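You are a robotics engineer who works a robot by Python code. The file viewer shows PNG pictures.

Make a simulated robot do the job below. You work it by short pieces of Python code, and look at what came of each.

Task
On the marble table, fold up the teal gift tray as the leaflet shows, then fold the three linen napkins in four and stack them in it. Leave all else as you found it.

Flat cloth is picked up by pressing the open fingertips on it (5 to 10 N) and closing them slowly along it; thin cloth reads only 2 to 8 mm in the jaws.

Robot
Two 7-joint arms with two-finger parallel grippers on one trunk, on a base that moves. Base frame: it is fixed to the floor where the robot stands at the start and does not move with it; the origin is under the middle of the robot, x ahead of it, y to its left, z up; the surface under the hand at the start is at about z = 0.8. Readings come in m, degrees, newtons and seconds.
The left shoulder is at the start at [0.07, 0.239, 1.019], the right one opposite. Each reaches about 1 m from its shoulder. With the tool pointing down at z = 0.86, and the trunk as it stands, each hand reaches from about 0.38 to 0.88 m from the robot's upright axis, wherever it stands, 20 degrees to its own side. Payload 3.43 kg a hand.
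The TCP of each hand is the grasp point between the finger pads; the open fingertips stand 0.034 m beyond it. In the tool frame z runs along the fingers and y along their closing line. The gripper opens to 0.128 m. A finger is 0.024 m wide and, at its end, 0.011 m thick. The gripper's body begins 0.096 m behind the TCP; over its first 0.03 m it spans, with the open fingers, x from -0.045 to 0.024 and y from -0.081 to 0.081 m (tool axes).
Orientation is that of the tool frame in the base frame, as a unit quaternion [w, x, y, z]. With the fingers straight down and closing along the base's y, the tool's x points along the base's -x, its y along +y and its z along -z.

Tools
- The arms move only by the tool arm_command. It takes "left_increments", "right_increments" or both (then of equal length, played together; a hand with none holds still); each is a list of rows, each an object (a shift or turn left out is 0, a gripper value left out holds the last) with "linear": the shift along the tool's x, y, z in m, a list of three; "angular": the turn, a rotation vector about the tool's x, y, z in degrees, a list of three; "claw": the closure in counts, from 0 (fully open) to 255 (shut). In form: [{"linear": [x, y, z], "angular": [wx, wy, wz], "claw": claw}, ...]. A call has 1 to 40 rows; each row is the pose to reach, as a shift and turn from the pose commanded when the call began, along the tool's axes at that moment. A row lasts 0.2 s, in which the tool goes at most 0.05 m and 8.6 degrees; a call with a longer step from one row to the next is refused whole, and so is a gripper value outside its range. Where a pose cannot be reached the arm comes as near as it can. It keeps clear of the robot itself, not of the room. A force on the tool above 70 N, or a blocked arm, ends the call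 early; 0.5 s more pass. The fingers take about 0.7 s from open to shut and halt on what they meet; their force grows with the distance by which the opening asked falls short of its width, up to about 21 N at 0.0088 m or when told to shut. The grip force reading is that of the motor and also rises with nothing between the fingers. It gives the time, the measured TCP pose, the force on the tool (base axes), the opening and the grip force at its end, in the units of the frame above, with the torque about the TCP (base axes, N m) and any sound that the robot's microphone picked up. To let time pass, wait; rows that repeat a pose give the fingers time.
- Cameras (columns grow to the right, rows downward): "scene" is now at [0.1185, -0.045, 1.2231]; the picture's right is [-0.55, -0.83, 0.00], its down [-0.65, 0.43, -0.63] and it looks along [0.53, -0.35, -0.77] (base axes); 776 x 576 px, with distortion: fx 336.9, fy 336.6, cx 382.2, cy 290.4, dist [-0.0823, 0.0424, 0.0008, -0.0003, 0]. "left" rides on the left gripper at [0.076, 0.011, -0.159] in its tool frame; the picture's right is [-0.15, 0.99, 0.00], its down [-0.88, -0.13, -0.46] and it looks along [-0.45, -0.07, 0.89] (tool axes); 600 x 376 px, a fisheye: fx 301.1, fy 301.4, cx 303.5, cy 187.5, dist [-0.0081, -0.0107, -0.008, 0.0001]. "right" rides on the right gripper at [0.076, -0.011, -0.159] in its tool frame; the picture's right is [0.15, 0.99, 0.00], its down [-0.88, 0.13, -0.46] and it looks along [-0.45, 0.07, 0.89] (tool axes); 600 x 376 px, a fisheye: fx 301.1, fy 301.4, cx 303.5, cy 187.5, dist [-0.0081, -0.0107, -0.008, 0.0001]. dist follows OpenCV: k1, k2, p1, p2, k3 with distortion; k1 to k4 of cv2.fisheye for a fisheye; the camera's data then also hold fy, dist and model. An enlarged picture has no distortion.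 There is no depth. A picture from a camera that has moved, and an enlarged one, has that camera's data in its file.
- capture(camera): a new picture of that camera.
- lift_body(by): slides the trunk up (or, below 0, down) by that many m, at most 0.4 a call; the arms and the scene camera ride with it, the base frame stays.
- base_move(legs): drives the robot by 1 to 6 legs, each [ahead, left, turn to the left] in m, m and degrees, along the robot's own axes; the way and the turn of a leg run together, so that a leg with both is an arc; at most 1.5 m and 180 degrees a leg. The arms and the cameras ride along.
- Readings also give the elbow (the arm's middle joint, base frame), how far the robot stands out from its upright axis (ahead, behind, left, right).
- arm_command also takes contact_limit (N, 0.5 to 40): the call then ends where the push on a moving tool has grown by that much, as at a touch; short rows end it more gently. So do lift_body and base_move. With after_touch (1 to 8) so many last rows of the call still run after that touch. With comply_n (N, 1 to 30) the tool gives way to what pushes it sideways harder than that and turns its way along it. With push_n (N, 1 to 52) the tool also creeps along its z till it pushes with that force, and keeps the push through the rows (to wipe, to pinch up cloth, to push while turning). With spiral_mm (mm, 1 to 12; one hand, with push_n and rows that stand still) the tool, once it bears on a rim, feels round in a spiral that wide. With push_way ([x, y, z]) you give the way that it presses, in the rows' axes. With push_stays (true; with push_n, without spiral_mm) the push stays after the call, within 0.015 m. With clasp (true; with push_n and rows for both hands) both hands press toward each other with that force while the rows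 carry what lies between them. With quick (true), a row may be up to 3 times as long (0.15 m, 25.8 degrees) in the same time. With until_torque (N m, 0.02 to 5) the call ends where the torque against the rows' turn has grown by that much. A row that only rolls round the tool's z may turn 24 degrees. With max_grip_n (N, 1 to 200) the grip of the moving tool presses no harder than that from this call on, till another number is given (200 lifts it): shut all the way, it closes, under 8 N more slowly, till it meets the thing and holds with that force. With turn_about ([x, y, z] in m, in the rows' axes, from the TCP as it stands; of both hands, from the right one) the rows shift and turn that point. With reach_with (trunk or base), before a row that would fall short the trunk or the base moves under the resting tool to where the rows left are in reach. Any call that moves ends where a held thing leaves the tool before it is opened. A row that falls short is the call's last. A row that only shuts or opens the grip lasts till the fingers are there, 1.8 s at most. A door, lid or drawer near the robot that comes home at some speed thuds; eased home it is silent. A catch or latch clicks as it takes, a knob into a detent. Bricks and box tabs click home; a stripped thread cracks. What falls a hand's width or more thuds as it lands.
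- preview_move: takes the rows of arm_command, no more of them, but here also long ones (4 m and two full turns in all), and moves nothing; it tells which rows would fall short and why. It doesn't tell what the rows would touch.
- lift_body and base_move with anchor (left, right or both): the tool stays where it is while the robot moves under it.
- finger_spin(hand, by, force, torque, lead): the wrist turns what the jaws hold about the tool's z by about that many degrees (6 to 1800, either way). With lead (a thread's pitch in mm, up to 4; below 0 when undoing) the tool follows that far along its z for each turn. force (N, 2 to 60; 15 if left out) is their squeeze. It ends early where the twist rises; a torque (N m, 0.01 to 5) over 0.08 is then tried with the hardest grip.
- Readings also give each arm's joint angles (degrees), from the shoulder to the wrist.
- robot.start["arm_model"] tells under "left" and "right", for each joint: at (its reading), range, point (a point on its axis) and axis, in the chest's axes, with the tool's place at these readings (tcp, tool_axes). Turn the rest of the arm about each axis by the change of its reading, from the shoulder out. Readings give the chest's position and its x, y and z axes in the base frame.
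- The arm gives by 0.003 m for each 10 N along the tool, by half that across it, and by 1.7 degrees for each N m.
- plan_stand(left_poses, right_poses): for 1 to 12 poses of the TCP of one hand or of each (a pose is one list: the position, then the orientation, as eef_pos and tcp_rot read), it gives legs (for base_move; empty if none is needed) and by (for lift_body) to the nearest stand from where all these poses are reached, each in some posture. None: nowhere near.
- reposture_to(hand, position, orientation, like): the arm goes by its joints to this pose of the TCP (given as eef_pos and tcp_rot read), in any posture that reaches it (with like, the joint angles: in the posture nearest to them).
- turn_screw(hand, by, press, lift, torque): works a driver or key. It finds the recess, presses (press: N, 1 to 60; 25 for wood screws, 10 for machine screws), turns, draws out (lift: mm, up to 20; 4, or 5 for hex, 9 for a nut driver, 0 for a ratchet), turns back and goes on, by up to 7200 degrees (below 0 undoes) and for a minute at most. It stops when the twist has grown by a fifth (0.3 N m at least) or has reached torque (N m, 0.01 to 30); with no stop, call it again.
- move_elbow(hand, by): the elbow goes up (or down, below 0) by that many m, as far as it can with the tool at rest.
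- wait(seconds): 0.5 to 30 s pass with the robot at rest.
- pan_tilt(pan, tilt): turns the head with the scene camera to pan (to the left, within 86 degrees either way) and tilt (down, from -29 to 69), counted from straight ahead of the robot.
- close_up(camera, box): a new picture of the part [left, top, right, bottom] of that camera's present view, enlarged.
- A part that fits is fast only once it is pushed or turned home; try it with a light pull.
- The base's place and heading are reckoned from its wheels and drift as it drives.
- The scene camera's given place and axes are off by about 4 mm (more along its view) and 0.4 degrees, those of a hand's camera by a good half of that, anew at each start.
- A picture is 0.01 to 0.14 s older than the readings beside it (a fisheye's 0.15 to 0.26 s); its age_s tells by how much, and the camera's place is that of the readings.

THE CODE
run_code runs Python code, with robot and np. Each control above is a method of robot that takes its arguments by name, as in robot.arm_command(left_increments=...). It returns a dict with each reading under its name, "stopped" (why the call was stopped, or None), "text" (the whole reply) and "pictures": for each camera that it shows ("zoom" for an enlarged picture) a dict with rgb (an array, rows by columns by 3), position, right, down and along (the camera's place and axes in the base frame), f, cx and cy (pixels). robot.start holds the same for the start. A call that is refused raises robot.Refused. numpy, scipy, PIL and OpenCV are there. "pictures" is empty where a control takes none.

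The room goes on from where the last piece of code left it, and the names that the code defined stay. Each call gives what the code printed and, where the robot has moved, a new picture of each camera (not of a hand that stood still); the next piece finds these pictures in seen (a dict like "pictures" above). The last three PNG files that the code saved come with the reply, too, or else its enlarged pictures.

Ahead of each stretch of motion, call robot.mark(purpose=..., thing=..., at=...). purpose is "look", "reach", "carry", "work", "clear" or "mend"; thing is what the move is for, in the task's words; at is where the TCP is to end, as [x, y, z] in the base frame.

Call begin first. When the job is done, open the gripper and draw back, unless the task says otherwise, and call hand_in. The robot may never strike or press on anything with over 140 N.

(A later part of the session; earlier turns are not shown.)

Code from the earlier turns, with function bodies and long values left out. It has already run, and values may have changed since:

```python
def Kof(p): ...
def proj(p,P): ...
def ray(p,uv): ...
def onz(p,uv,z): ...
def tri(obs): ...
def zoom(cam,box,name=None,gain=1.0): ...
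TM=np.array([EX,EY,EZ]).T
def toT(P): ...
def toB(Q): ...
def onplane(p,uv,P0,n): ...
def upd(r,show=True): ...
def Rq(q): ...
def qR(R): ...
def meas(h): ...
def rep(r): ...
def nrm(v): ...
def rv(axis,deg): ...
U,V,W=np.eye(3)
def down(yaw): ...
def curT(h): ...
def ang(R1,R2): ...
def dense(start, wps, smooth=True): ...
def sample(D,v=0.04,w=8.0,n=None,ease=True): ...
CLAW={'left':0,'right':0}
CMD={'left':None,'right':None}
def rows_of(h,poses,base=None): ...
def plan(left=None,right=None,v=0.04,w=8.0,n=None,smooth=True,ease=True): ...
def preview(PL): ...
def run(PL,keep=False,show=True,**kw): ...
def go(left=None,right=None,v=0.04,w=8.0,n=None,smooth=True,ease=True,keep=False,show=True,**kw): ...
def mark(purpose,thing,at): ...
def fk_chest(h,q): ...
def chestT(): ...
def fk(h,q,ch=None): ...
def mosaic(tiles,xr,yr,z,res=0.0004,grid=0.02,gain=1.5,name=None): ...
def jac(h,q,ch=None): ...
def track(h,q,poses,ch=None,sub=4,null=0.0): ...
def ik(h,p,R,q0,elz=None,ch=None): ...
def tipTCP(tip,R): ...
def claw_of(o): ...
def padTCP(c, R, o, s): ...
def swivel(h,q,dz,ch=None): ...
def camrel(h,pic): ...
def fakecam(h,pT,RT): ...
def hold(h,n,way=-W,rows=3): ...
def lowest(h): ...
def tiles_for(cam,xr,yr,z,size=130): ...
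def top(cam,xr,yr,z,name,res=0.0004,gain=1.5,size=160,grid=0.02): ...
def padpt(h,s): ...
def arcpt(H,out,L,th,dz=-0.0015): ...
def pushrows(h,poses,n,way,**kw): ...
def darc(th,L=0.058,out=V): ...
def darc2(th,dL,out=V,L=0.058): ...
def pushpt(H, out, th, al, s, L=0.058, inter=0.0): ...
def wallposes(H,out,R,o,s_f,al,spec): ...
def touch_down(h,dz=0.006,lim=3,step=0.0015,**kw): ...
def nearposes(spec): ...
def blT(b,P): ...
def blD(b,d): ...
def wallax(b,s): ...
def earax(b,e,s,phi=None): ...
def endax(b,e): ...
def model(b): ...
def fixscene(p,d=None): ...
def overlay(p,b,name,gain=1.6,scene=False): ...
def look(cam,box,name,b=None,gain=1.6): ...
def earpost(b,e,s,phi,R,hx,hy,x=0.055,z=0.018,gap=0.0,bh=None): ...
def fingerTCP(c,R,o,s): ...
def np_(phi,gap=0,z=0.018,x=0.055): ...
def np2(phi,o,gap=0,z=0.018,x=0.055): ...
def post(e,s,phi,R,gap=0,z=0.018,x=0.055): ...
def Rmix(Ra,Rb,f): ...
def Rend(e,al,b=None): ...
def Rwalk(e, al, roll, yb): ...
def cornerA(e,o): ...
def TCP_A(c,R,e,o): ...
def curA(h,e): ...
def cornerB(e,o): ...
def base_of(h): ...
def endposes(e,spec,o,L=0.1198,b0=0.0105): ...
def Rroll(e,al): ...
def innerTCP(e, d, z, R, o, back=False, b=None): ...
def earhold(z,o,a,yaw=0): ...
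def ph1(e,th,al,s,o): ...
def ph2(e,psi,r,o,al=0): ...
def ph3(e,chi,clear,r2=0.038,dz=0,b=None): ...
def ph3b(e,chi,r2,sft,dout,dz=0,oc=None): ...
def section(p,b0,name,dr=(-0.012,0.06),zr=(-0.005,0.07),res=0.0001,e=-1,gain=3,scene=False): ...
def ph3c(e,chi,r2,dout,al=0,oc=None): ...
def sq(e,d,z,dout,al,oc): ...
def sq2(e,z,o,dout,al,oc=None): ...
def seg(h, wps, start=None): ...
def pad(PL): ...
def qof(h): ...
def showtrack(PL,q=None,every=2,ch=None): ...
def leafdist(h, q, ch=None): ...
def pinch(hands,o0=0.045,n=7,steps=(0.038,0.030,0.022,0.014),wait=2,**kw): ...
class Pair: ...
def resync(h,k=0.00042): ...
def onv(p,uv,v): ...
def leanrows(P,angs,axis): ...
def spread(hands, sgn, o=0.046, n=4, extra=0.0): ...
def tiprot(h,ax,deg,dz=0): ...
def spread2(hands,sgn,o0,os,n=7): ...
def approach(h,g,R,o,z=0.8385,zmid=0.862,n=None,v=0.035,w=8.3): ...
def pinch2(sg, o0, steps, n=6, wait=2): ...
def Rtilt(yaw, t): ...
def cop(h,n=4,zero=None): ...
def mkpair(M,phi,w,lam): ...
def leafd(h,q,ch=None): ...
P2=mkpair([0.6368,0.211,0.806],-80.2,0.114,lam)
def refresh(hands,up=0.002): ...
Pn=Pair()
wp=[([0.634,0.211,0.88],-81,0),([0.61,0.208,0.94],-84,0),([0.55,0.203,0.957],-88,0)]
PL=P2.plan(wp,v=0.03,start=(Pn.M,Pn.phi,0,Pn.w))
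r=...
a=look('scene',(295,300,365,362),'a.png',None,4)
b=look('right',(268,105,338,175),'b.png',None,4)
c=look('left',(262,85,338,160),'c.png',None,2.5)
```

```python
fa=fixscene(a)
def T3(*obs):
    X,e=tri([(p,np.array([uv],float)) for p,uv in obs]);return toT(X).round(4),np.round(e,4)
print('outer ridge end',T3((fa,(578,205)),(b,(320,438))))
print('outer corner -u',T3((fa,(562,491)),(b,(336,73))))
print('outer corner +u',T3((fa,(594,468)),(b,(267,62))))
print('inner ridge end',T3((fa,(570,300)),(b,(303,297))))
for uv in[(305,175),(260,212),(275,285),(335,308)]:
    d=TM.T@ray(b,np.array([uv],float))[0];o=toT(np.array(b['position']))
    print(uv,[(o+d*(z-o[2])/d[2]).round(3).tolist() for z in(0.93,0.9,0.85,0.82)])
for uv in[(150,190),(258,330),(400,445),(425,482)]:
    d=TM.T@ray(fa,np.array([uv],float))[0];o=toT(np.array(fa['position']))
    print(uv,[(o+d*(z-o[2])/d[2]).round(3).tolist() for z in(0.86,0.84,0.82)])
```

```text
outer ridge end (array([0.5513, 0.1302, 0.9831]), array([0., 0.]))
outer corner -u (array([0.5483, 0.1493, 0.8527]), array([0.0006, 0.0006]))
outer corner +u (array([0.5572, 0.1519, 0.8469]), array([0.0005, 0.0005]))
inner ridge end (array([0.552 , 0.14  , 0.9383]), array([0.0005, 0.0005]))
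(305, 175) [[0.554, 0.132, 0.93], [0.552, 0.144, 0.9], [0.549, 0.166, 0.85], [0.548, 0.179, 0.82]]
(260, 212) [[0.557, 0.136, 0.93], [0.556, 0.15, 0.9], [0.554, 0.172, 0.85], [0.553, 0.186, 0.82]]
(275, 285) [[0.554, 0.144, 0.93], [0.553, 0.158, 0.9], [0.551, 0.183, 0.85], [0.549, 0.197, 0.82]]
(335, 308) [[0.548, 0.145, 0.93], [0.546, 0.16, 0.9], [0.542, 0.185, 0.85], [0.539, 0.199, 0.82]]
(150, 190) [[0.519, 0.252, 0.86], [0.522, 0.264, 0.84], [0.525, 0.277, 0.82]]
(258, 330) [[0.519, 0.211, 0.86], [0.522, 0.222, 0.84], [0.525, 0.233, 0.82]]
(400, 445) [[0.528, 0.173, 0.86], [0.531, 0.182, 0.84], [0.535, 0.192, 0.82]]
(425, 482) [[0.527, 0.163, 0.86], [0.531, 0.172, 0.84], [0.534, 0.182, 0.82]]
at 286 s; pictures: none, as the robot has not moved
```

```python
pl,Rl=CMD['left'][:2];pr,Rr=CMD['right'][:2]
PL=pad({'left':seg('left',[(pl+[0,-0.004,0.028],Rl,None,2),(pl+[0,-0.010,0.050],Rl,None,2)]),
        'right':seg('right',[(pr,Rr,None,4),(pr,Rr,claw_of(0.045),1)])})
r=preview(PL)
if 'every row' in r['text']:
    mark('mend','blue linen napkin: grip both layers at the near end',pr)
    r=run(PL,keep=True)
    a=look('scene',(290,280,370,360),'a.png',None,4)
    b=look('right',(240,90,370,220),'b.png',None,4)
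    c=look('left',(240,70,360,190),'c.png',None,2.5)
```

```text
5 rows: every row is in reach
t 287.7 stopped: None
  l T [0.5481 0.2532 1.0404] x [-0.03  0.99 -0.16] z [ 0.   -0.16 -0.99] F [-0.8  0.2  0.2] M [-0.02 -0.15  0.02] open 0.0024 g 21.1 
     q [98.0, 21.7, -87.5, 109.1, 106.8, -89.2, -66.1] elb [0.22 0.38 1.25]
  r T [0.5511 0.1422 0.9897] x [ 0.04 -0.99 -0.15] z [ 0.    0.15 -0.99] F [ 0.2  0.6 -0.4] M [-0.08  0.03 -0.01] open 0.0455 g 0.0 
     q [86.5, 19.9, -80.7, 137.8, -95.0, 98.4, -89.5] elb [0.88 0.09 1.18]
  > left joints allow a turn about the tool's z of: [110.0, -280.0]
  > right joints allow a turn about the tool's z of: [260.0, -80.0]
at 288 s; pictures: scene, right, left, a.png, b.png, c.png
```

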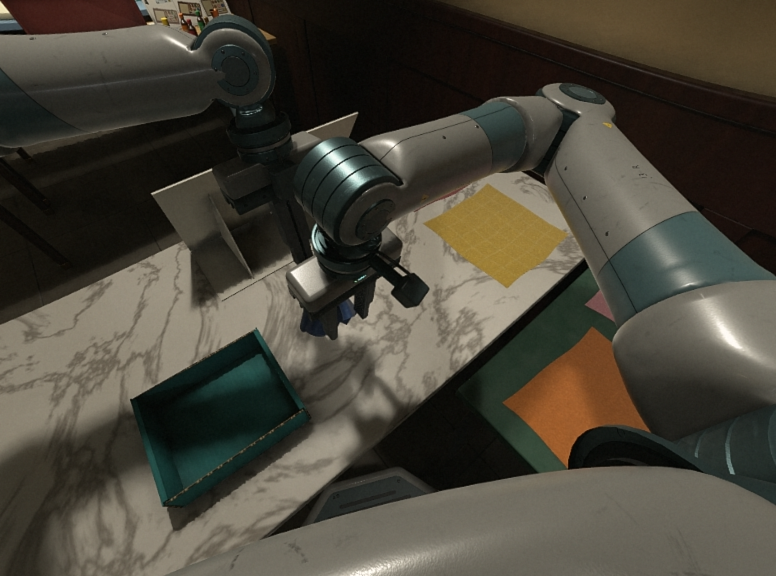

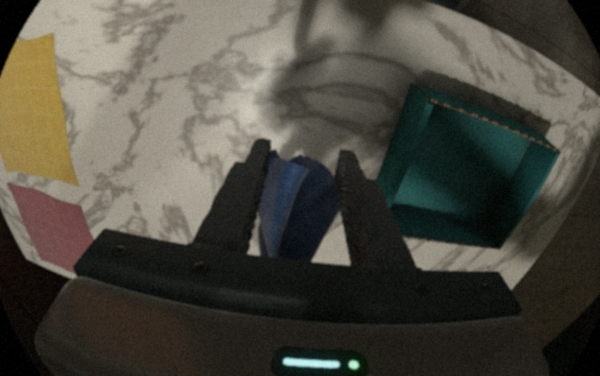

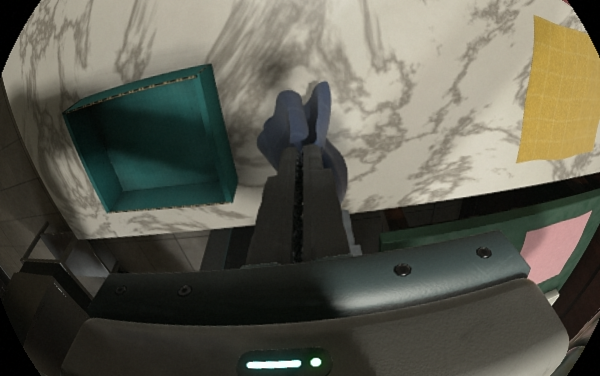

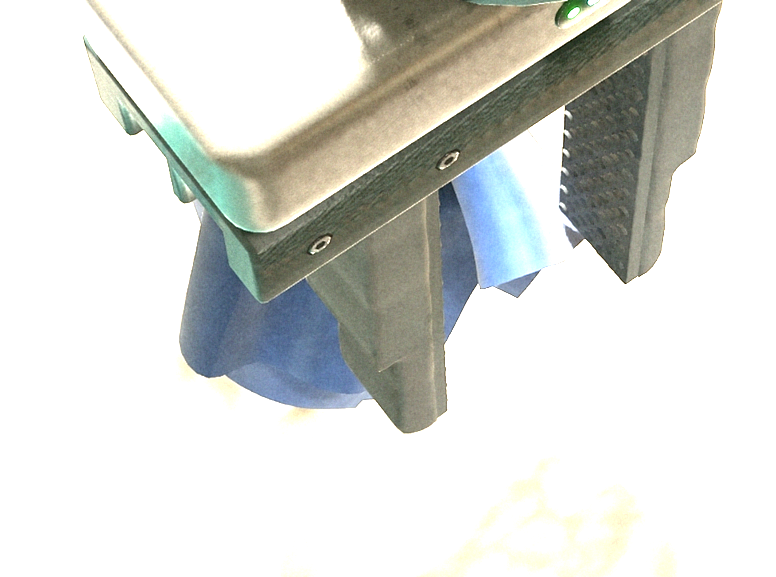

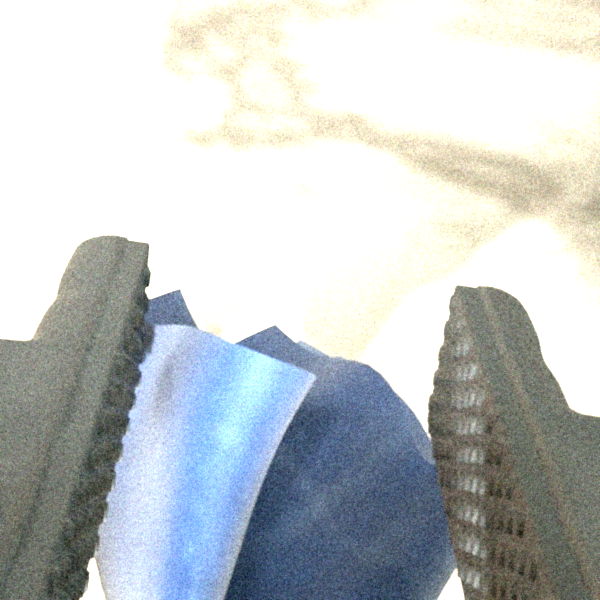

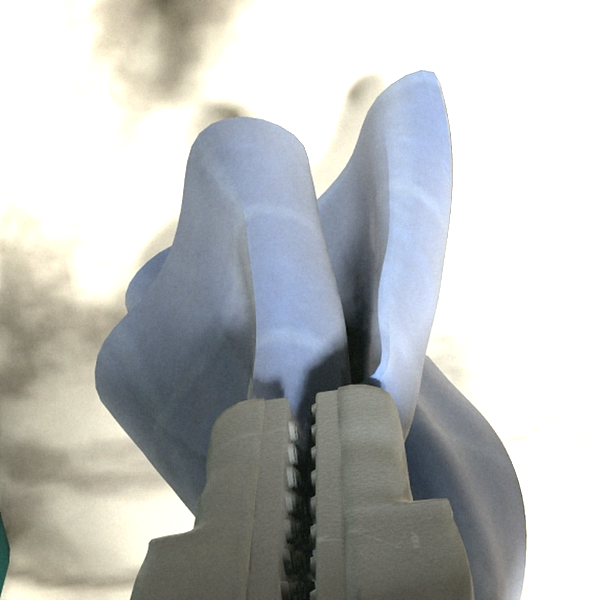

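```python
fa=fixscene(a)
print('lobe end left',T3((fa,(483,288)),(b,(315,375))))
print('lobe end right',T3((fa,(560,262)),(b,(175,325))))
print('corner',T3((fa,(518,297)),(b,(180,291))))
print('corner2',T3((fa,(372,399)),(b,(275,326))))
print(curT('left')[0]+0.034*curT('left')[1][:,2],curT('right')[0]+0.034*curT('right')[1][:,2])
a2=look('scene',(300,285,372,345),'a.png',None,2.2)
b2=look('right',(255,140,345,265),'b.png',None,2.5)
```

```text
lobe end left (array([0.547 , 0.1438, 0.9749]), array([0.0002, 0.0002]))
lobe end right (array([0.5682, 0.1486, 0.9585]), array([0.0004, 0.0004]))
corner (array([0.5695, 0.1726, 0.9077]), array([0.0011, 0.0011]))
corner2 (array([0.5439, 0.2206, 0.8233]), array([0.0031, 0.0031]))
[0.5482 0.2479 1.0068] [0.5512 0.1472 0.9561]
at 289 s; pictures: a.png, b.png
```

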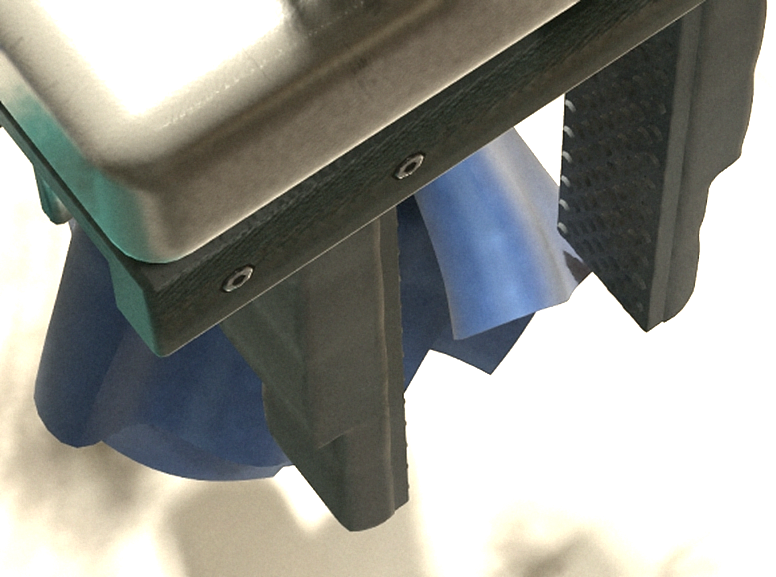

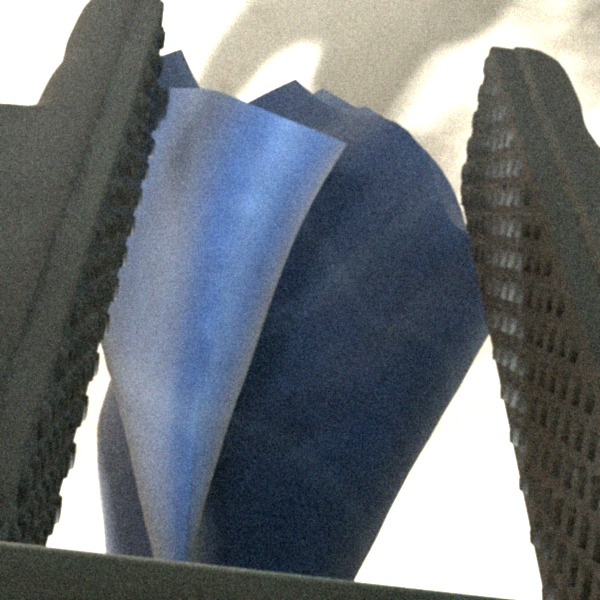

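```python
pl,Rl=CMD['left'][:2];pr,Rr=CMD['right'][:2]
Rn=rv(U,26)@Rr;print(Rn[:,2])
tR=np.array([0.555,0.195,0.965])
PL={'left':sample(dense((pl,Rl,255),[(pl+[0,0.06,0.045],Rl)]),0.015,8,7),
    'right':sample(dense((pr,Rr,claw_of(0.045)),[(pr+[0.001,0.003,0.001],Rmix(Rr,Rn,0.15),claw_of(0.085)),(tipTCP(tR,Rn),Rn)]),0.02,6,7)}
r=preview(PL);qq=showtrack(PL,every=30);print([leafd(h,qq[h]) for h in qq])
if 'every row' in r['text']:
    mark('mend','blue linen napkin: face the near fold to grip both layers',PL['right'][-1][0])
    r=run(PL,keep=True)
    a=look('scene',(270,230,390,340),'a.png',None,2.5)
    b=look('right',(200,40,420,260),'b.png',None,2.5)
    c=look('left',(240,70,360,190),'c.png',None,2.5)
```

```text
[-0.0055  0.5735 -0.8192]
7 rows: right hand would fall short: row 5, 6, 7 (row 5: joint 4 at its end (1 is at the shoulder); short by 0.005 m and 6.0 degrees; the last pose is in reach with the trunk moved by -0.15 m; with reach_with the robot looks for a place from which the rows are in reach)
l 0 [0.548 0.261 1.045] [ 98.  22. -87. 107. 107. -90. -68.] 0.0 elb [0.22 0.38 1.25]
l 6 [0.548 0.315 1.086] [101.  22. -86.  98. 110. -95. -77.] 0.0 elb [0.21 0.38 1.27]
r 0 [0.553 0.143 0.991] [ 86.  21. -81. 140. -98.  98. -89.] 0.0 elb [0.89 0.09 1.18]
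r 6 [0.555 0.176 0.993] [ 144.  -12. -146.  144. -155.   38.  -20.] 0.0318 elb [0.62 0.05 1.52]
[0.141, 0.262]
at 289 s; pictures: scene
```

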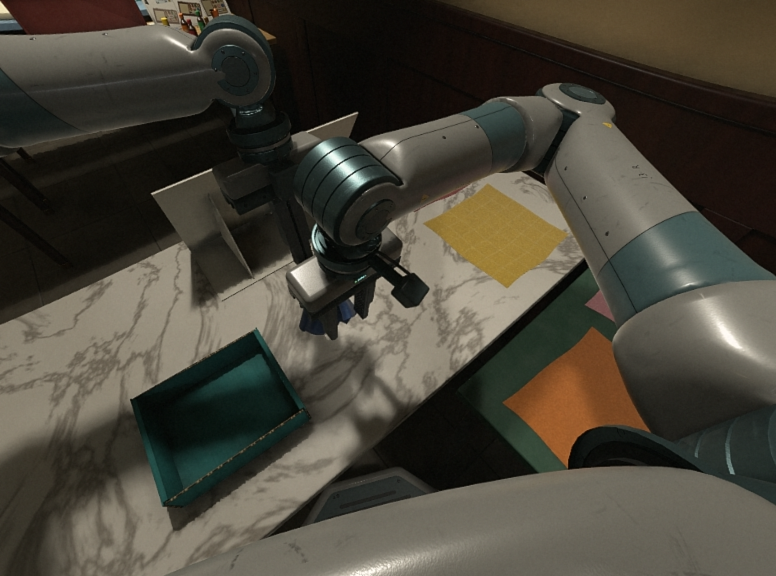

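```python
Rn=rv(U,19)@Rr
tR=np.array([0.533,0.215,0.96])
PL={'left':sample(dense((pl,Rl,255),[(pl+[-0.02,0.08,0.045],Rl)]),0.015,8,8),
    'right':sample(dense((pr,Rr,claw_of(0.045)),[(pr+[0.0,0.006,0.001],Rmix(Rr,Rn,0.08),claw_of(0.085)),(tipTCP(tR,Rn),Rn)]),0.02,6,8)}
r=preview(PL);qq=showtrack(PL,every=30);print([leafd(h,qq[h]) for h in qq])
if 'every row' in r['text']:
    mark('mend','blue linen napkin: face the near fold to grip both layers',PL['right'][-1][0])
    r=run(PL,keep=True)
    a=look('scene',(260,220,380,330),'a.png',None,2.5)
    b=look('right',(200,40,420,260),'b.png',None,2.5)
    c=look('left',(240,70,360,190),'c.png',None,2.5)
```

```text
8 rows: every row is in reach
l 0 [0.546 0.262 1.044] [ 98.  22. -87. 107. 107. -90. -68.] 0.0 elb [0.22 0.38 1.25]
l 7 [0.528 0.335 1.086] [100.  25. -86.  98. 109. -96. -80.] 0.0 elb [0.19 0.38 1.27]
r 0 [0.552 0.146 0.992] [ 86.  21. -81. 138. -97.  98. -90.] 0.0 elb [0.89 0.09 1.18]
r 7 [0.533 0.199 0.99 ] [  85.   18.  -85.  140. -118.   99.  -87.] 0.0 elb [0.87 0.1  1.17]
[0.132, 0.274]
t 291.9 stopped: None
  l T [0.5286 0.3331 1.0858] x [-0.03  0.99 -0.15] z [ 0.   -0.15 -0.99] F [ 0.1 -0.4  0.3] M [ 0.1   0.01 -0.01] open 0.0024 g 20.9 
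     q [100.5, 25.5, -85.8, 98.7, 109.2, -95.7, -78.8] elb [0.19 0.38 1.27]
  r T [0.5326 0.1997 0.9886] x [ 0.03 -0.88 -0.46] z [-0.    0.46 -0.89] F [-0.5  0.6 -0.7] M [-0.03 -0.11 -0.03] open 0.0843 g 0.2 
     q [85.2, 17.2, -85.2, 140.3, -118.3, 99.0, -86.9] elb [0.87 0.1  1.17]
  > left joints allow a turn about the tool's z of: [90.0, -280.0]
  > right joints allow a turn about the tool's z of: [270.0, -150.0]
at 292 s; pictures: scene, right, left, a.png, b.png, c.png
```

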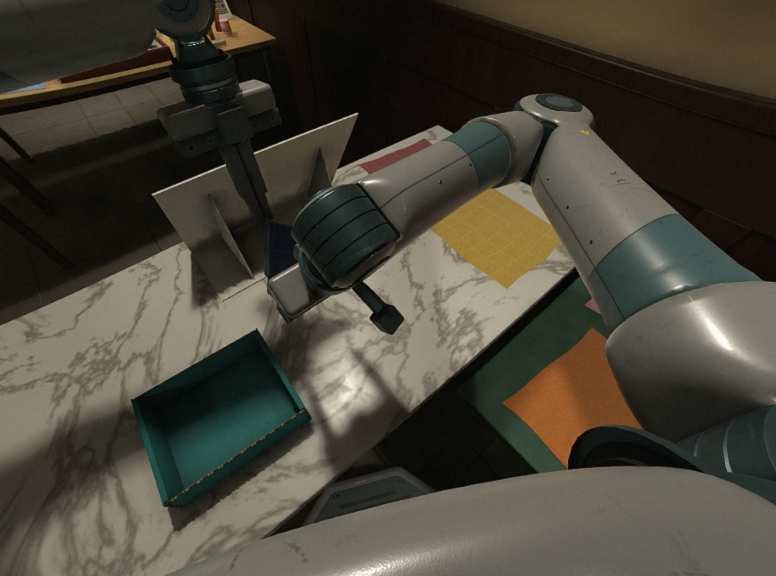

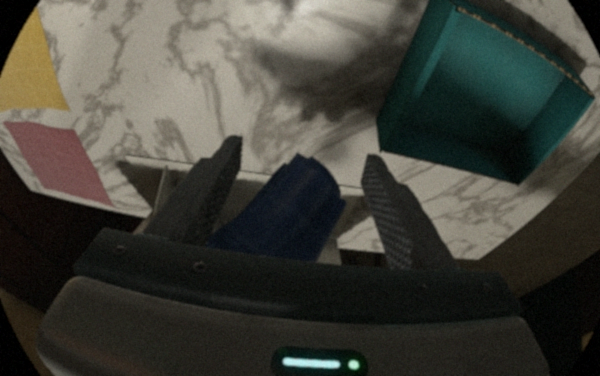

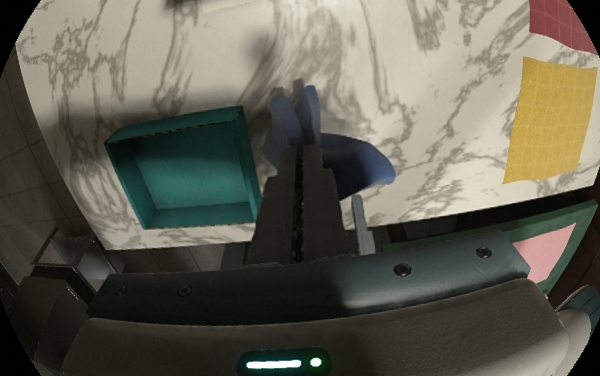

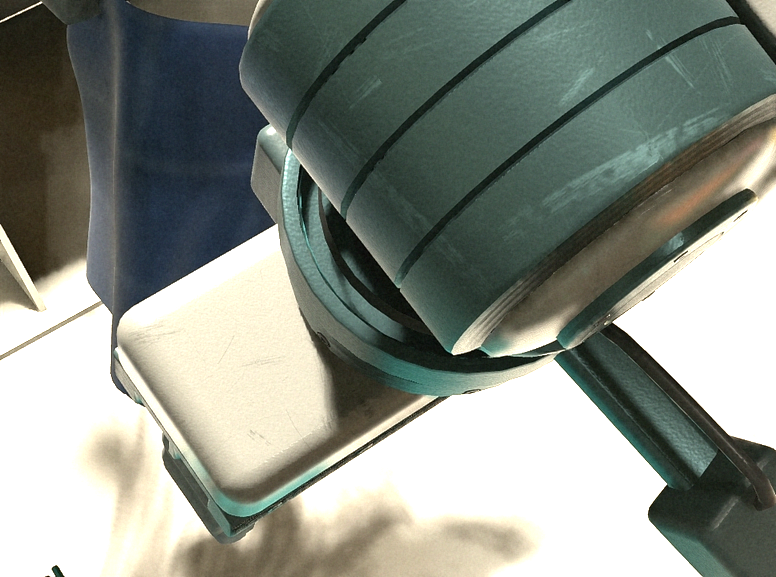

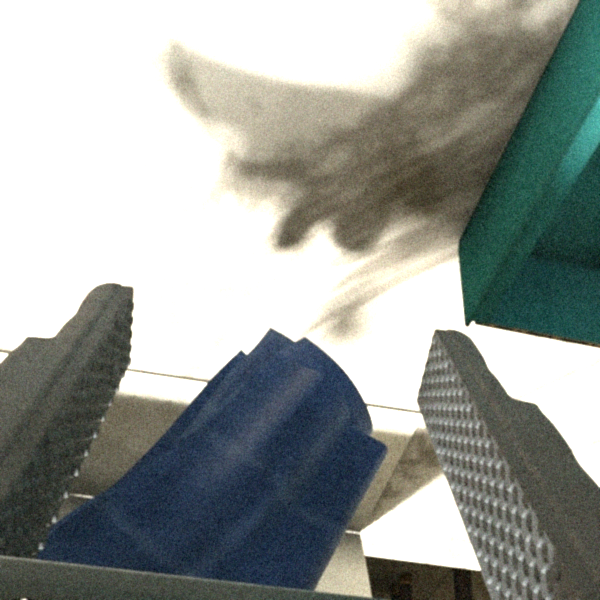

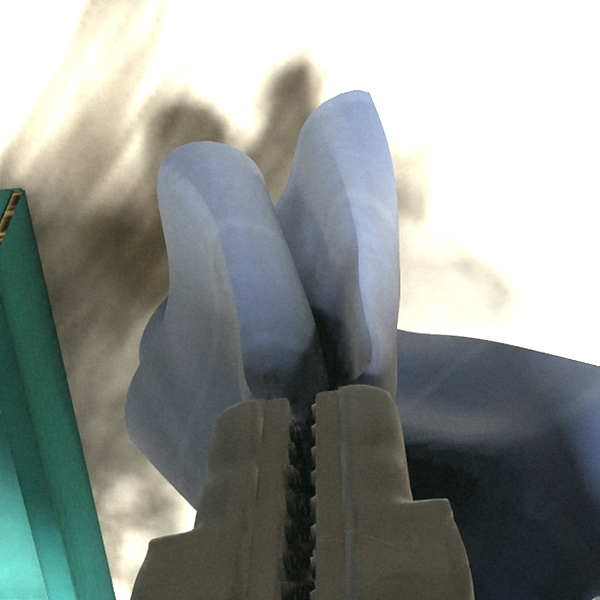

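```python
c=look('left',(315,120,405,210),'c.png',None,4)
b=look('right',(200,145,355,275),'b.png',None,4.5)
a=look('scene',(255,205,325,290),'a.png',None,5)
print(toT(np.array(a['position'])),toT(np.array(b['position'])),toT(np.array(c['position'])))
```

```text
[ 0.4307 -0.0945  1.3979] [0.5464 0.0585 1.0945] [0.5375 0.4324 1.2323]
at 293 s; pictures: c.png, b.png, a.png
```

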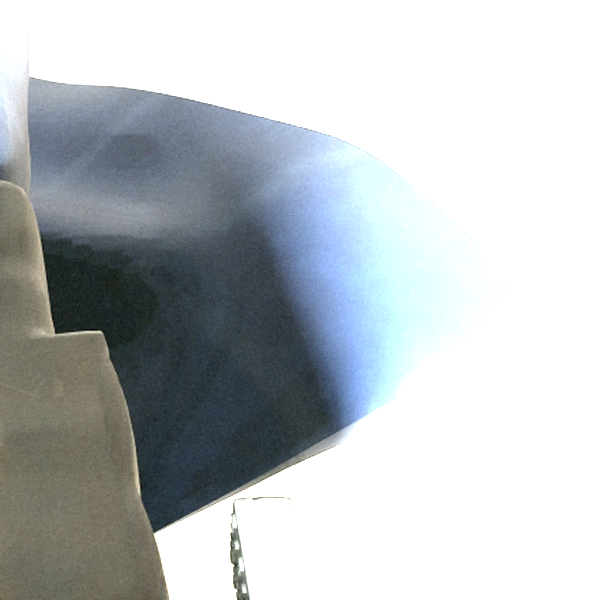

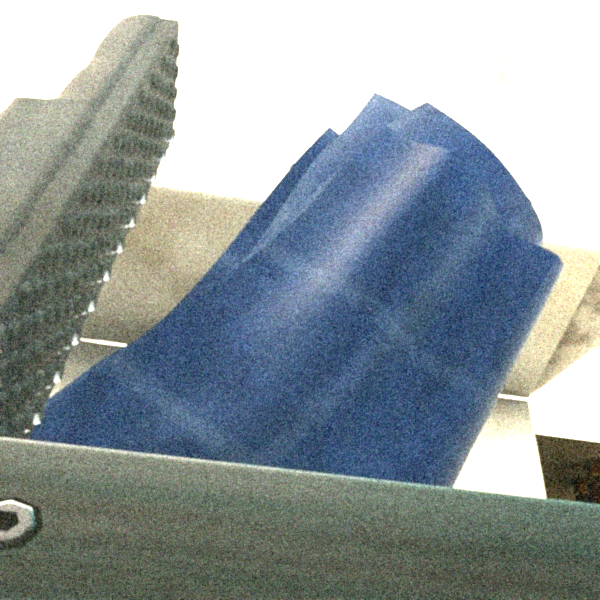

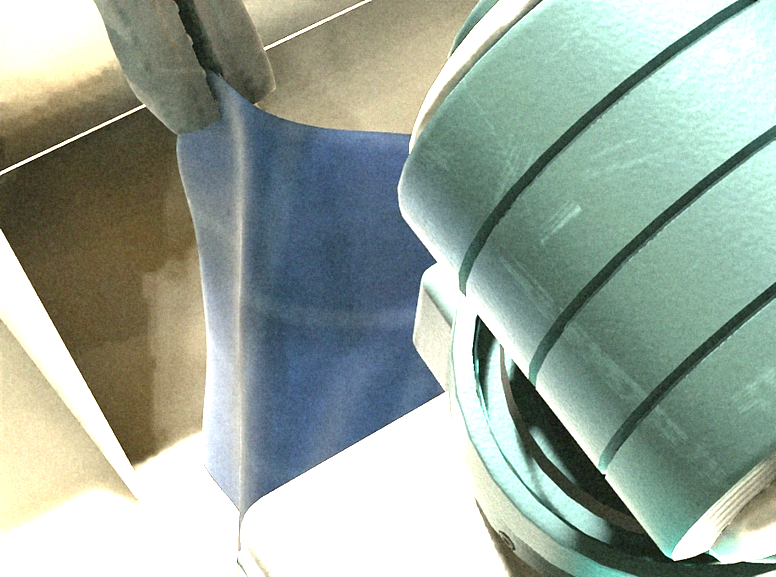

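```python
pL=robot.capture(camera='left')['pictures']['left']
c=look('left',(315,120,405,210),'c.png',None,1.6)
tipL=curT('left')[0]+0.034*curT('left')[1][:,2];print(tipL)
def onsph(p,uv,c0,rad):
    d=TM.T@ray(p,np.array([uv],float))[0];d/=np.linalg.norm(d);o=toT(np.array(p['position']));b_=d@(o-c0);q=b_*b_-((o-c0)@(o-c0)-rad*rad)
    return (o+d*(-b_+np.sqrt(max(q,0)))).round(3)
for uv in[(520,350),(470,250),(380,160),(400,400)]:
    print(uv,[onsph(c,uv,tipL+[0,0.003,0.005],rr).tolist() for rr in(0.115,0.125,0.135)])
fa=fixscene(a)
for uv in[(377,94),(428,103),(332,128)]:
    print(uv,[onsph(b,uv,tipL+[0,0.003,0.005],rr).tolist() for rr in(0.17,0.18)])
```

```text
[0.5287 0.3279 1.0522]
(520, 350) [[0.612, 0.274, 1.002], [0.615, 0.267, 0.992], [0.618, 0.261, 0.983]]
(470, 250) [[0.607, 0.283, 0.988], [0.61, 0.278, 0.978], [0.613, 0.272, 0.969]]
(380, 160) [[0.597, 0.292, 0.973], [0.599, 0.287, 0.964], [0.601, 0.282, 0.954]]
(400, 400) [[0.596, 0.262, 0.995], [0.598, 0.256, 0.986], [0.6, 0.249, 0.977]]
(377, 94) [[0.533, 0.288, 0.893], [0.532, 0.303, 0.879]]
(428, 103) [[0.518, 0.288, 0.893], [0.516, 0.303, 0.88]]
(332, 128) [[0.543, 0.311, 0.889], [0.543, 0.324, 0.878]]
at 293 s; pictures: c.png
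```

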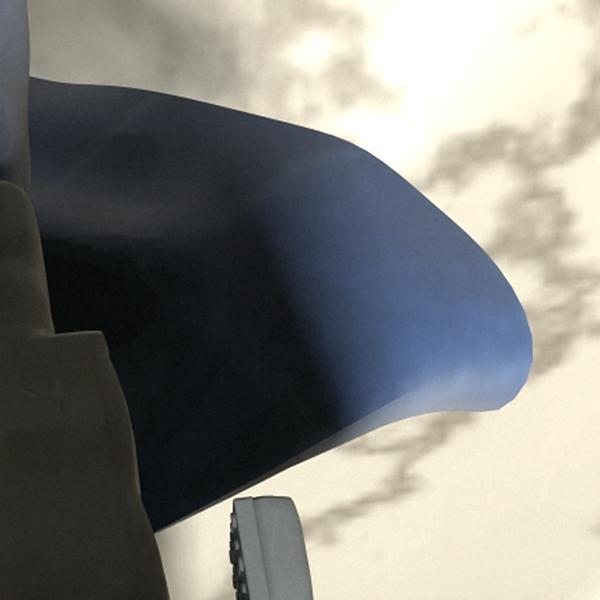

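```python
pl,Rl=CMD['left'][:2];pr,Rr=CMD['right'][:2]
tl=pl+0.034*Rl[:,2]
Rl2=rv(W,-25)@Rl
Rn=down(300)@rv(np.array([0,1.,0]),0);Rn=rv(W,300)@rv(V,30)@down(0);print(Rn[:,2],Rn[:,0])
tR=np.array([0.603,0.200,0.955])
PL={'left':sample(dense((pl,Rl,255),[(tipTCP(tl,Rl2),Rl2)]),0.015,5,7),
    'right':sample(dense((pr,Rr,CLAW['right']),[(tipTCP(tR,Rn),Rn,claw_of(0.07))]),0.02,6,7)}
r=preview(PL);qq=showtrack(PL,every=30);print([leafd(h,qq[h]) for h in qq])
if 'every row' in r['text']:
    mark('mend','blue linen napkin: face the near fold to grip both layers',PL['right'][-1][0])
    r=run(PL,keep=True)
    a=look('scene',(250,200,370,320),'a.png',None,3.5)
    b=look('right',(220,110,400,280),'b.png',None,3.5)
    c=look('left',(260,80,420,240),'c.png',None,2)
```

```text
[-0.25   0.433 -0.866] [ 0.433 -0.75  -0.5  ]
7 rows: every row is in reach
l 0 [0.528 0.335 1.086] [100.  25. -86.  97. 109. -96. -82.] 0.0 elb [0.19 0.38 1.27]
l 6 [0.53  0.335 1.086] [  99.   23.  -85.   96.  108. -100. -104.] 0.0 elb [0.21 0.38 1.27]
r 0 [0.541 0.198 0.989] [  85.   20.  -85.  141. -119.   96.  -91.] 0.0 elb [0.88 0.09 1.16]
r 6 [0.611 0.185 0.984] [  83.   42.  -84.  142. -114.   74. -132.] 0.0 elb [ 0.99 -0.03  1.16]
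[0.133, 0.254]
t 295.2 stopped: None
  l T [0.531  0.3322 1.0866] x [ 0.38  0.91 -0.16] z [-0.06 -0.14 -0.99] F [-0.5 -0.4  0.2] M [ 0.09 -0.08  0.01] open 0.0024 g 21.4 
     q [99.4, 23.2, -84.3, 96.7, 108.3, -100.3, -102.7] elb [0.21 0.38 1.27]
  r T [0.611  0.1858 0.9834] x [ 0.43 -0.75 -0.5 ] z [-0.25  0.43 -0.87] F [-1.2  1.1 -0.2] M [-0.18 -0.2  -0.05] open 0.0703 g 0.0 
     q [83.3, 41.4, -84.2, 141.9, -114.0, 74.2, -131.9] elb [ 0.99 -0.03  1.16]
  > left joints allow a turn about the tool's z of: [70.0, -310.0]
  > right joints allow a turn about the tool's z of: [320.0, -80.0]
at 295 s; pictures: scene, right, left, a.png, b.png, c.png
```

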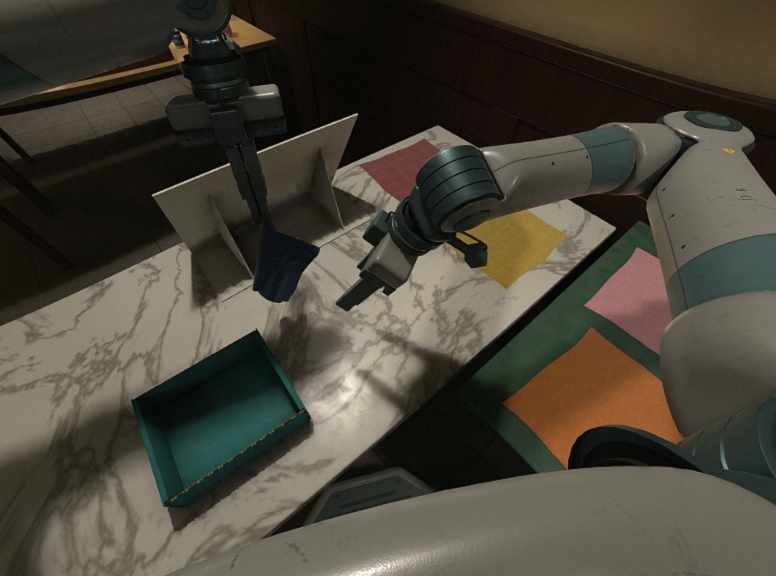

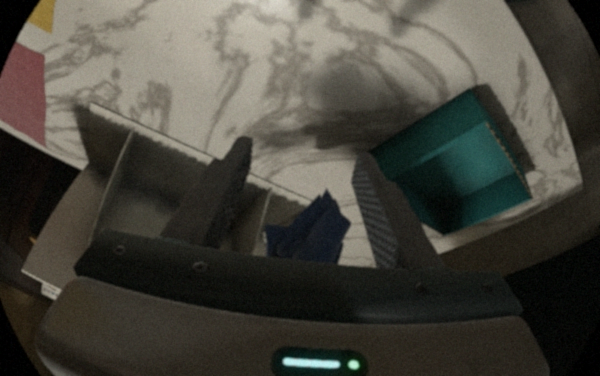

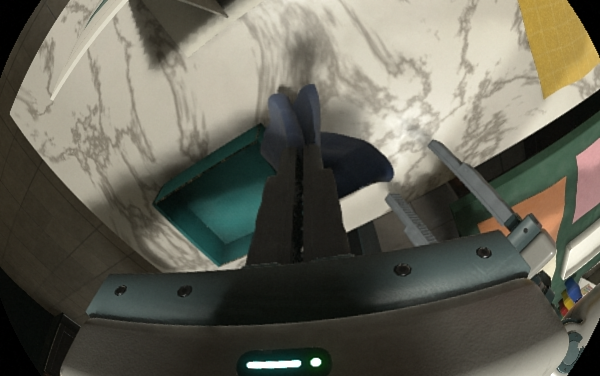

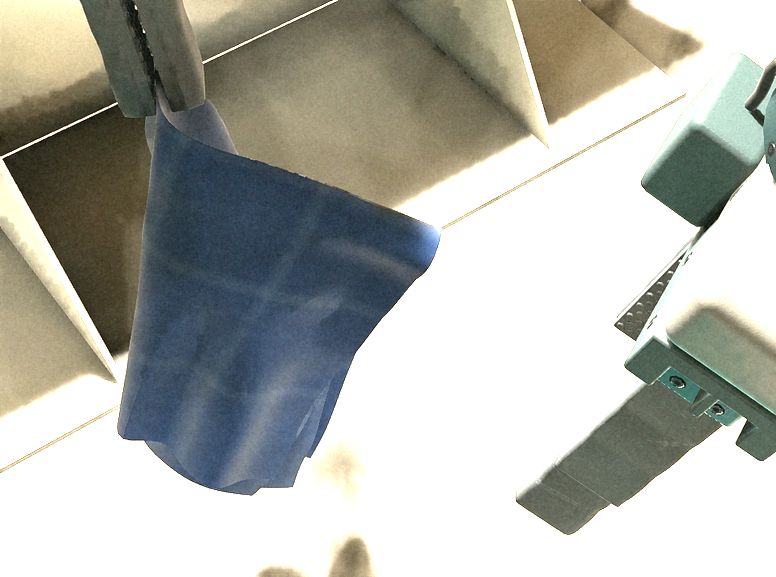

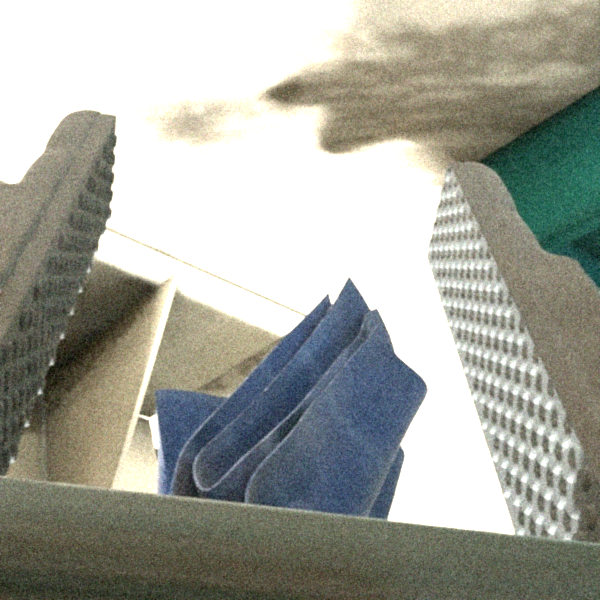

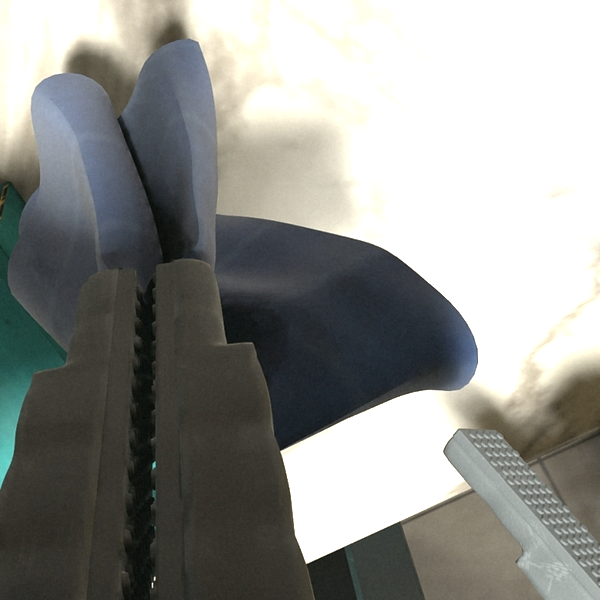

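```python
fa=fixscene(a)
tipL=curT('left')[0]+0.034*curT('left')[1][:,2];print(tipL)
print('outer end',T3((fa,(440,235)),(c,(470,375))))
for nm,uv in[('inner loop',(203,488)),('outer lobe',(249,498)),('outer+u',(175,485))]:
    print(nm,[onsph2 for onsph2 in[(toT(np.array(b['position']))+t*TM.T@ray(b,np.array([uv],float))[0]/np.linalg.norm(ray(b,np.array([uv],float))[0])).round(3).tolist() for t in(0.22,0.24,0.26,0.28)]])
    d=TM.T@ray(b,np.array([uv],float))[0];d/=np.linalg.norm(d);o=toT(np.array(b['position']))
    print('   dist to apex',[round(float(np.linalg.norm(o+t*d-tipL)),3) for t in(0.22,0.24,0.26,0.28)],[proj(fa,toB(np.array([o+t*d]))).round(0).tolist() for t in(0.22,0.24,0.26,0.28)])
print(T3((fa,(292,487)),(b,(350,279))),T3((fa,(312,457)),(b,(327,297))),T3((fa,(253,494)),(b,(378,312))))
```

```text
[0.5288 0.3273 1.053 ]
outer end (array([0.579 , 0.2512, 1.0202]), array([0.0026, 0.0026]))
inner loop [[0.586, 0.243, 1.009], [0.576, 0.259, 1.002], [0.566, 0.275, 0.995], [0.556, 0.291, 0.988]]
   dist to apex [0.111, 0.098, 0.087, 0.079] [[[469.0, 267.0]], [[422.0, 266.0]], [[376.0, 265.0]], [[332.0, 264.0]]]
outer lobe [[0.577, 0.237, 1.01], [0.566, 0.253, 1.003], [0.555, 0.268, 0.996], [0.545, 0.284, 0.99]]
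   dist to apex [0.111, 0.097, 0.086, 0.078] [[[454.0, 288.0]], [[405.0, 288.0]], [[358.0, 288.0]], [[312.0, 288.0]]]
outer+u [[0.591, 0.246, 1.009], [0.582, 0.262, 1.002], [0.573, 0.279, 0.995], [0.564, 0.295, 0.988]]
   dist to apex [0.112, 0.098, 0.087, 0.08] [[[478.0, 254.0]], [[432.0, 252.0]], [[387.0, 250.0]], [[344.0, 248.0]]]
(array([0.5124, 0.2802, 0.9009]), array([0.0003, 0.0003])) (array([0.5233, 0.2788, 0.9136]), array([0.0006, 0.0006])) (array([0.4981, 0.281 , 0.9083]), array([0.0002, 0.0002]))
at 295 s; pictures: none, as the robot has not moved
```

```python
pr,Rr=CMD['right'][:2]
Rg=rv(W,316)@rv(V,38)@down(0)
P0=np.array([0.565,0.264,1.018]);tG=P0+0.031*Rg[:,2];print(tG)
PL={'right':sample(dense((pr,Rr,CLAW['right']),[(tipTCP([0.597,0.232,0.978],Rg),Rg),(tipTCP(tG,Rg),Rg,claw_of(0.06))]),0.018,6)}
r=preview(PL);qq=showtrack(PL,every=30)
if 'every row' in r['text']:
    mark('mend','blue linen napkin: grip both layers at the near fold',PL['right'][-1][0])
    r=run(PL,keep=True)
    a=look('scene',(250,200,370,320),'a.png',None,3.5)
    b=look('right',(220,100,400,280),'b.png',None,3.5)
    c=look('left',(280,100,440,260),'c.png',None,2)
```

```text
[0.5513 0.2773 0.9936]
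8 rows: every row is in reach
r 0 [0.612 0.188 0.988] [  83.   43.  -84.  141. -113.   71. -137.] 0.0 elb [ 0.99 -0.04  1.16]
r 7 [0.566 0.263 1.02 ] [  84.   37.  -82.  128. -105.   61. -156.] 0.0 elb [0.97 0.   1.17]
t 297.4 stopped: None
  l T [0.5308 0.3324 1.0863] x [ 0.38  0.91 -0.16] z [-0.06 -0.14 -0.99] F [-0.6 -0.9 -0.3] M [ 0.17 -0.1   0.02] open 0.0024 g 20.8 
     q [99.4, 23.1, -84.3, 96.7, 108.4, -100.4, -102.6] elb [0.21 0.38 1.27]
  r T [0.5651 0.2634 1.0183] x [ 0.57 -0.55 -0.61] z [-0.44  0.42 -0.79] F [-0.9  0.  -0.4] M [-0.   -0.12 -0.05] open 0.0626 g 0.0 
     q [85.1, 36.0, -82.4, 128.4, -105.5, 61.4, -154.9] elb [0.96 0.   1.17]
  > right joints allow a turn about the tool's z of: [350.0, -20.0]
at 297 s; pictures: scene, right, a.png, b.png, c.png
```

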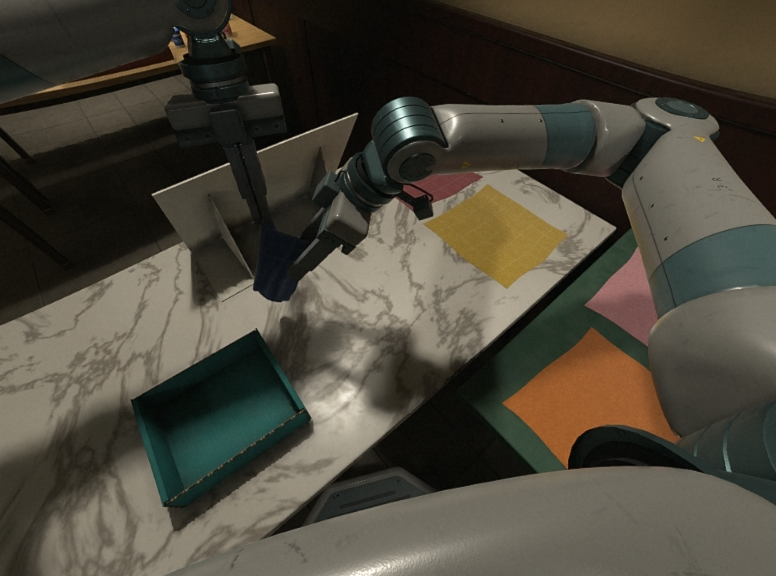

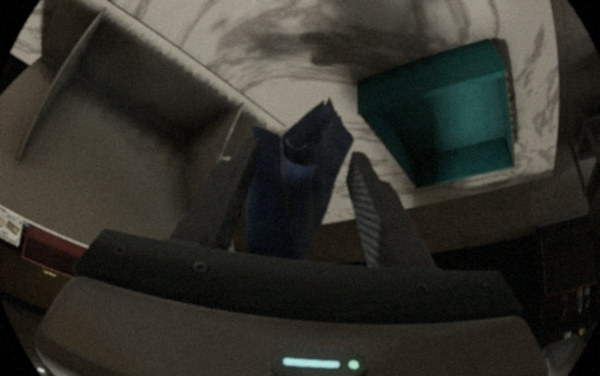

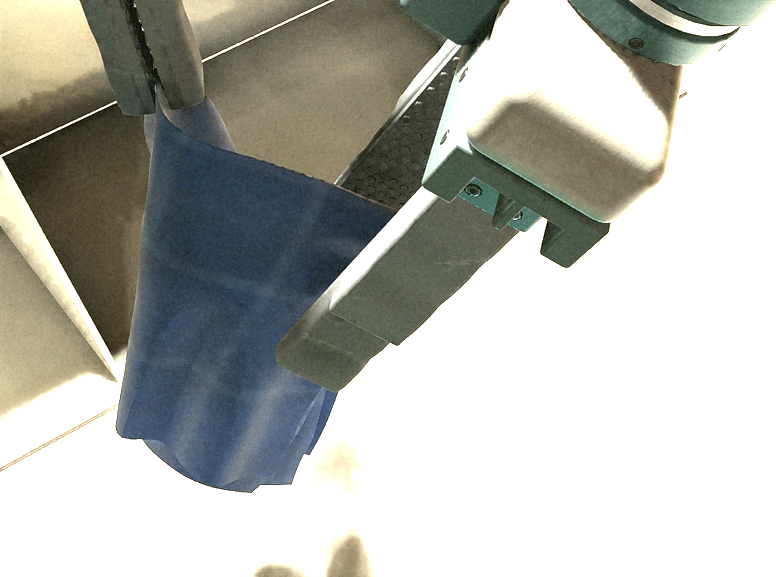

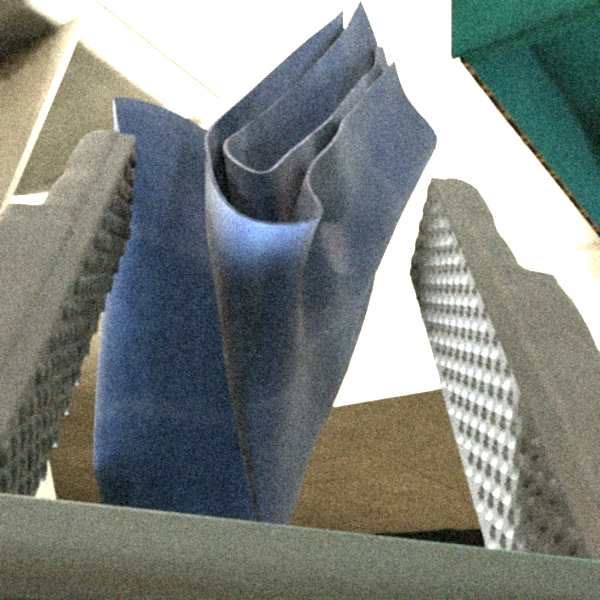

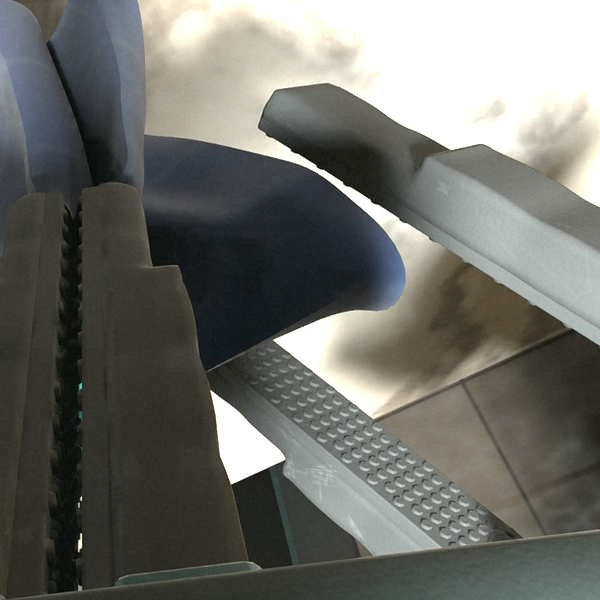

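```python
p,R=curT('right')
X,er=T3((b,(275,222)),(c,(392,303)));print('outer',X,er,(R.T@(X-p)).round(4))
def intool(cam,uv,xs,h='right'):
    p,R=curT(h);o=R.T@(toT(np.array(cam['position']))-p);d=R.T@(TM.T@ray(cam,np.array([uv],float))[0])
    return [(o+d*(x-o[0])/d[0]).round(4).tolist() for x in xs]
for uv in[(255,172),(275,222),(135,137),(432,180)]:print(uv,intool(b,uv,(0.02,0.012,0.005,0)))
```

```text
outer [0.5771 0.2518 1.0191] [0.002 0.002] [ 0.0127 -0.     -0.0109]
(255, 172) [[0.02, -0.0063, -0.005], [0.012, -0.0056, 0.0172], [0.005, -0.005, 0.0365], [0.0, -0.0046, 0.0504]]
(275, 222) [[0.02, -0.0027, -0.0259], [0.012, -0.0016, -0.0068], [0.005, -0.0005, 0.0099], [0.0, 0.0002, 0.0219]]
(135, 137) [[0.02, -0.0284, 0.0045], [0.012, -0.0309, 0.0279], [0.005, -0.033, 0.0485], [0.0, -0.0346, 0.0632]]
(432, 180) [[0.02, 0.0265, 0.0041], [0.012, 0.0319, 0.0276], [0.005, 0.0366, 0.0481], [0.0, 0.0399, 0.0627]]
at 297 s; pictures: none, as the robot has not moved
```

```python
pr,Rr=CMD['right'][:2]
q=pr+0.003*Rr[:,2]-0.002*Rr[:,1]
r=run({'right':[(q,Rr,claw_of(0.035)),(q,Rr,claw_of(0.018)),(q,Rr,255),(q,Rr,255)]},keep=True)
b=look('right',(220,100,400,280),'b.png',None,3.5)
a=look('scene',(250,200,370,320),'a.png',None,3.5)
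```

```text
t 298.6 stopped: None
  l T [0.5309 0.3324 1.0861] x [ 0.38  0.91 -0.16] z [-0.06 -0.14 -0.99] F [-0.5 -1.1 -0.6] M [ 0.18 -0.09  0.02] open 0.0024 g 21.2 
     q [99.4, 23.1, -84.3, 96.7, 108.4, -100.4, -102.6] elb [0.21 0.38 1.27]
  r T [0.5658 0.2664 1.0166] x [ 0.57 -0.55 -0.61] z [-0.44  0.42 -0.79] F [-0.8  0.3 -0.5] M [-0.05 -0.1  -0.02] open 0.0032 g 17.0 
     q [84.8, 35.9, -82.4, 127.8, -105.4, 61.2, -155.5] elb [0.96 0.   1.17]
  > right joints allow a turn about the tool's z of: [350.0, -20.0]
at 299 s; pictures: scene, right, b.png, a.png
```

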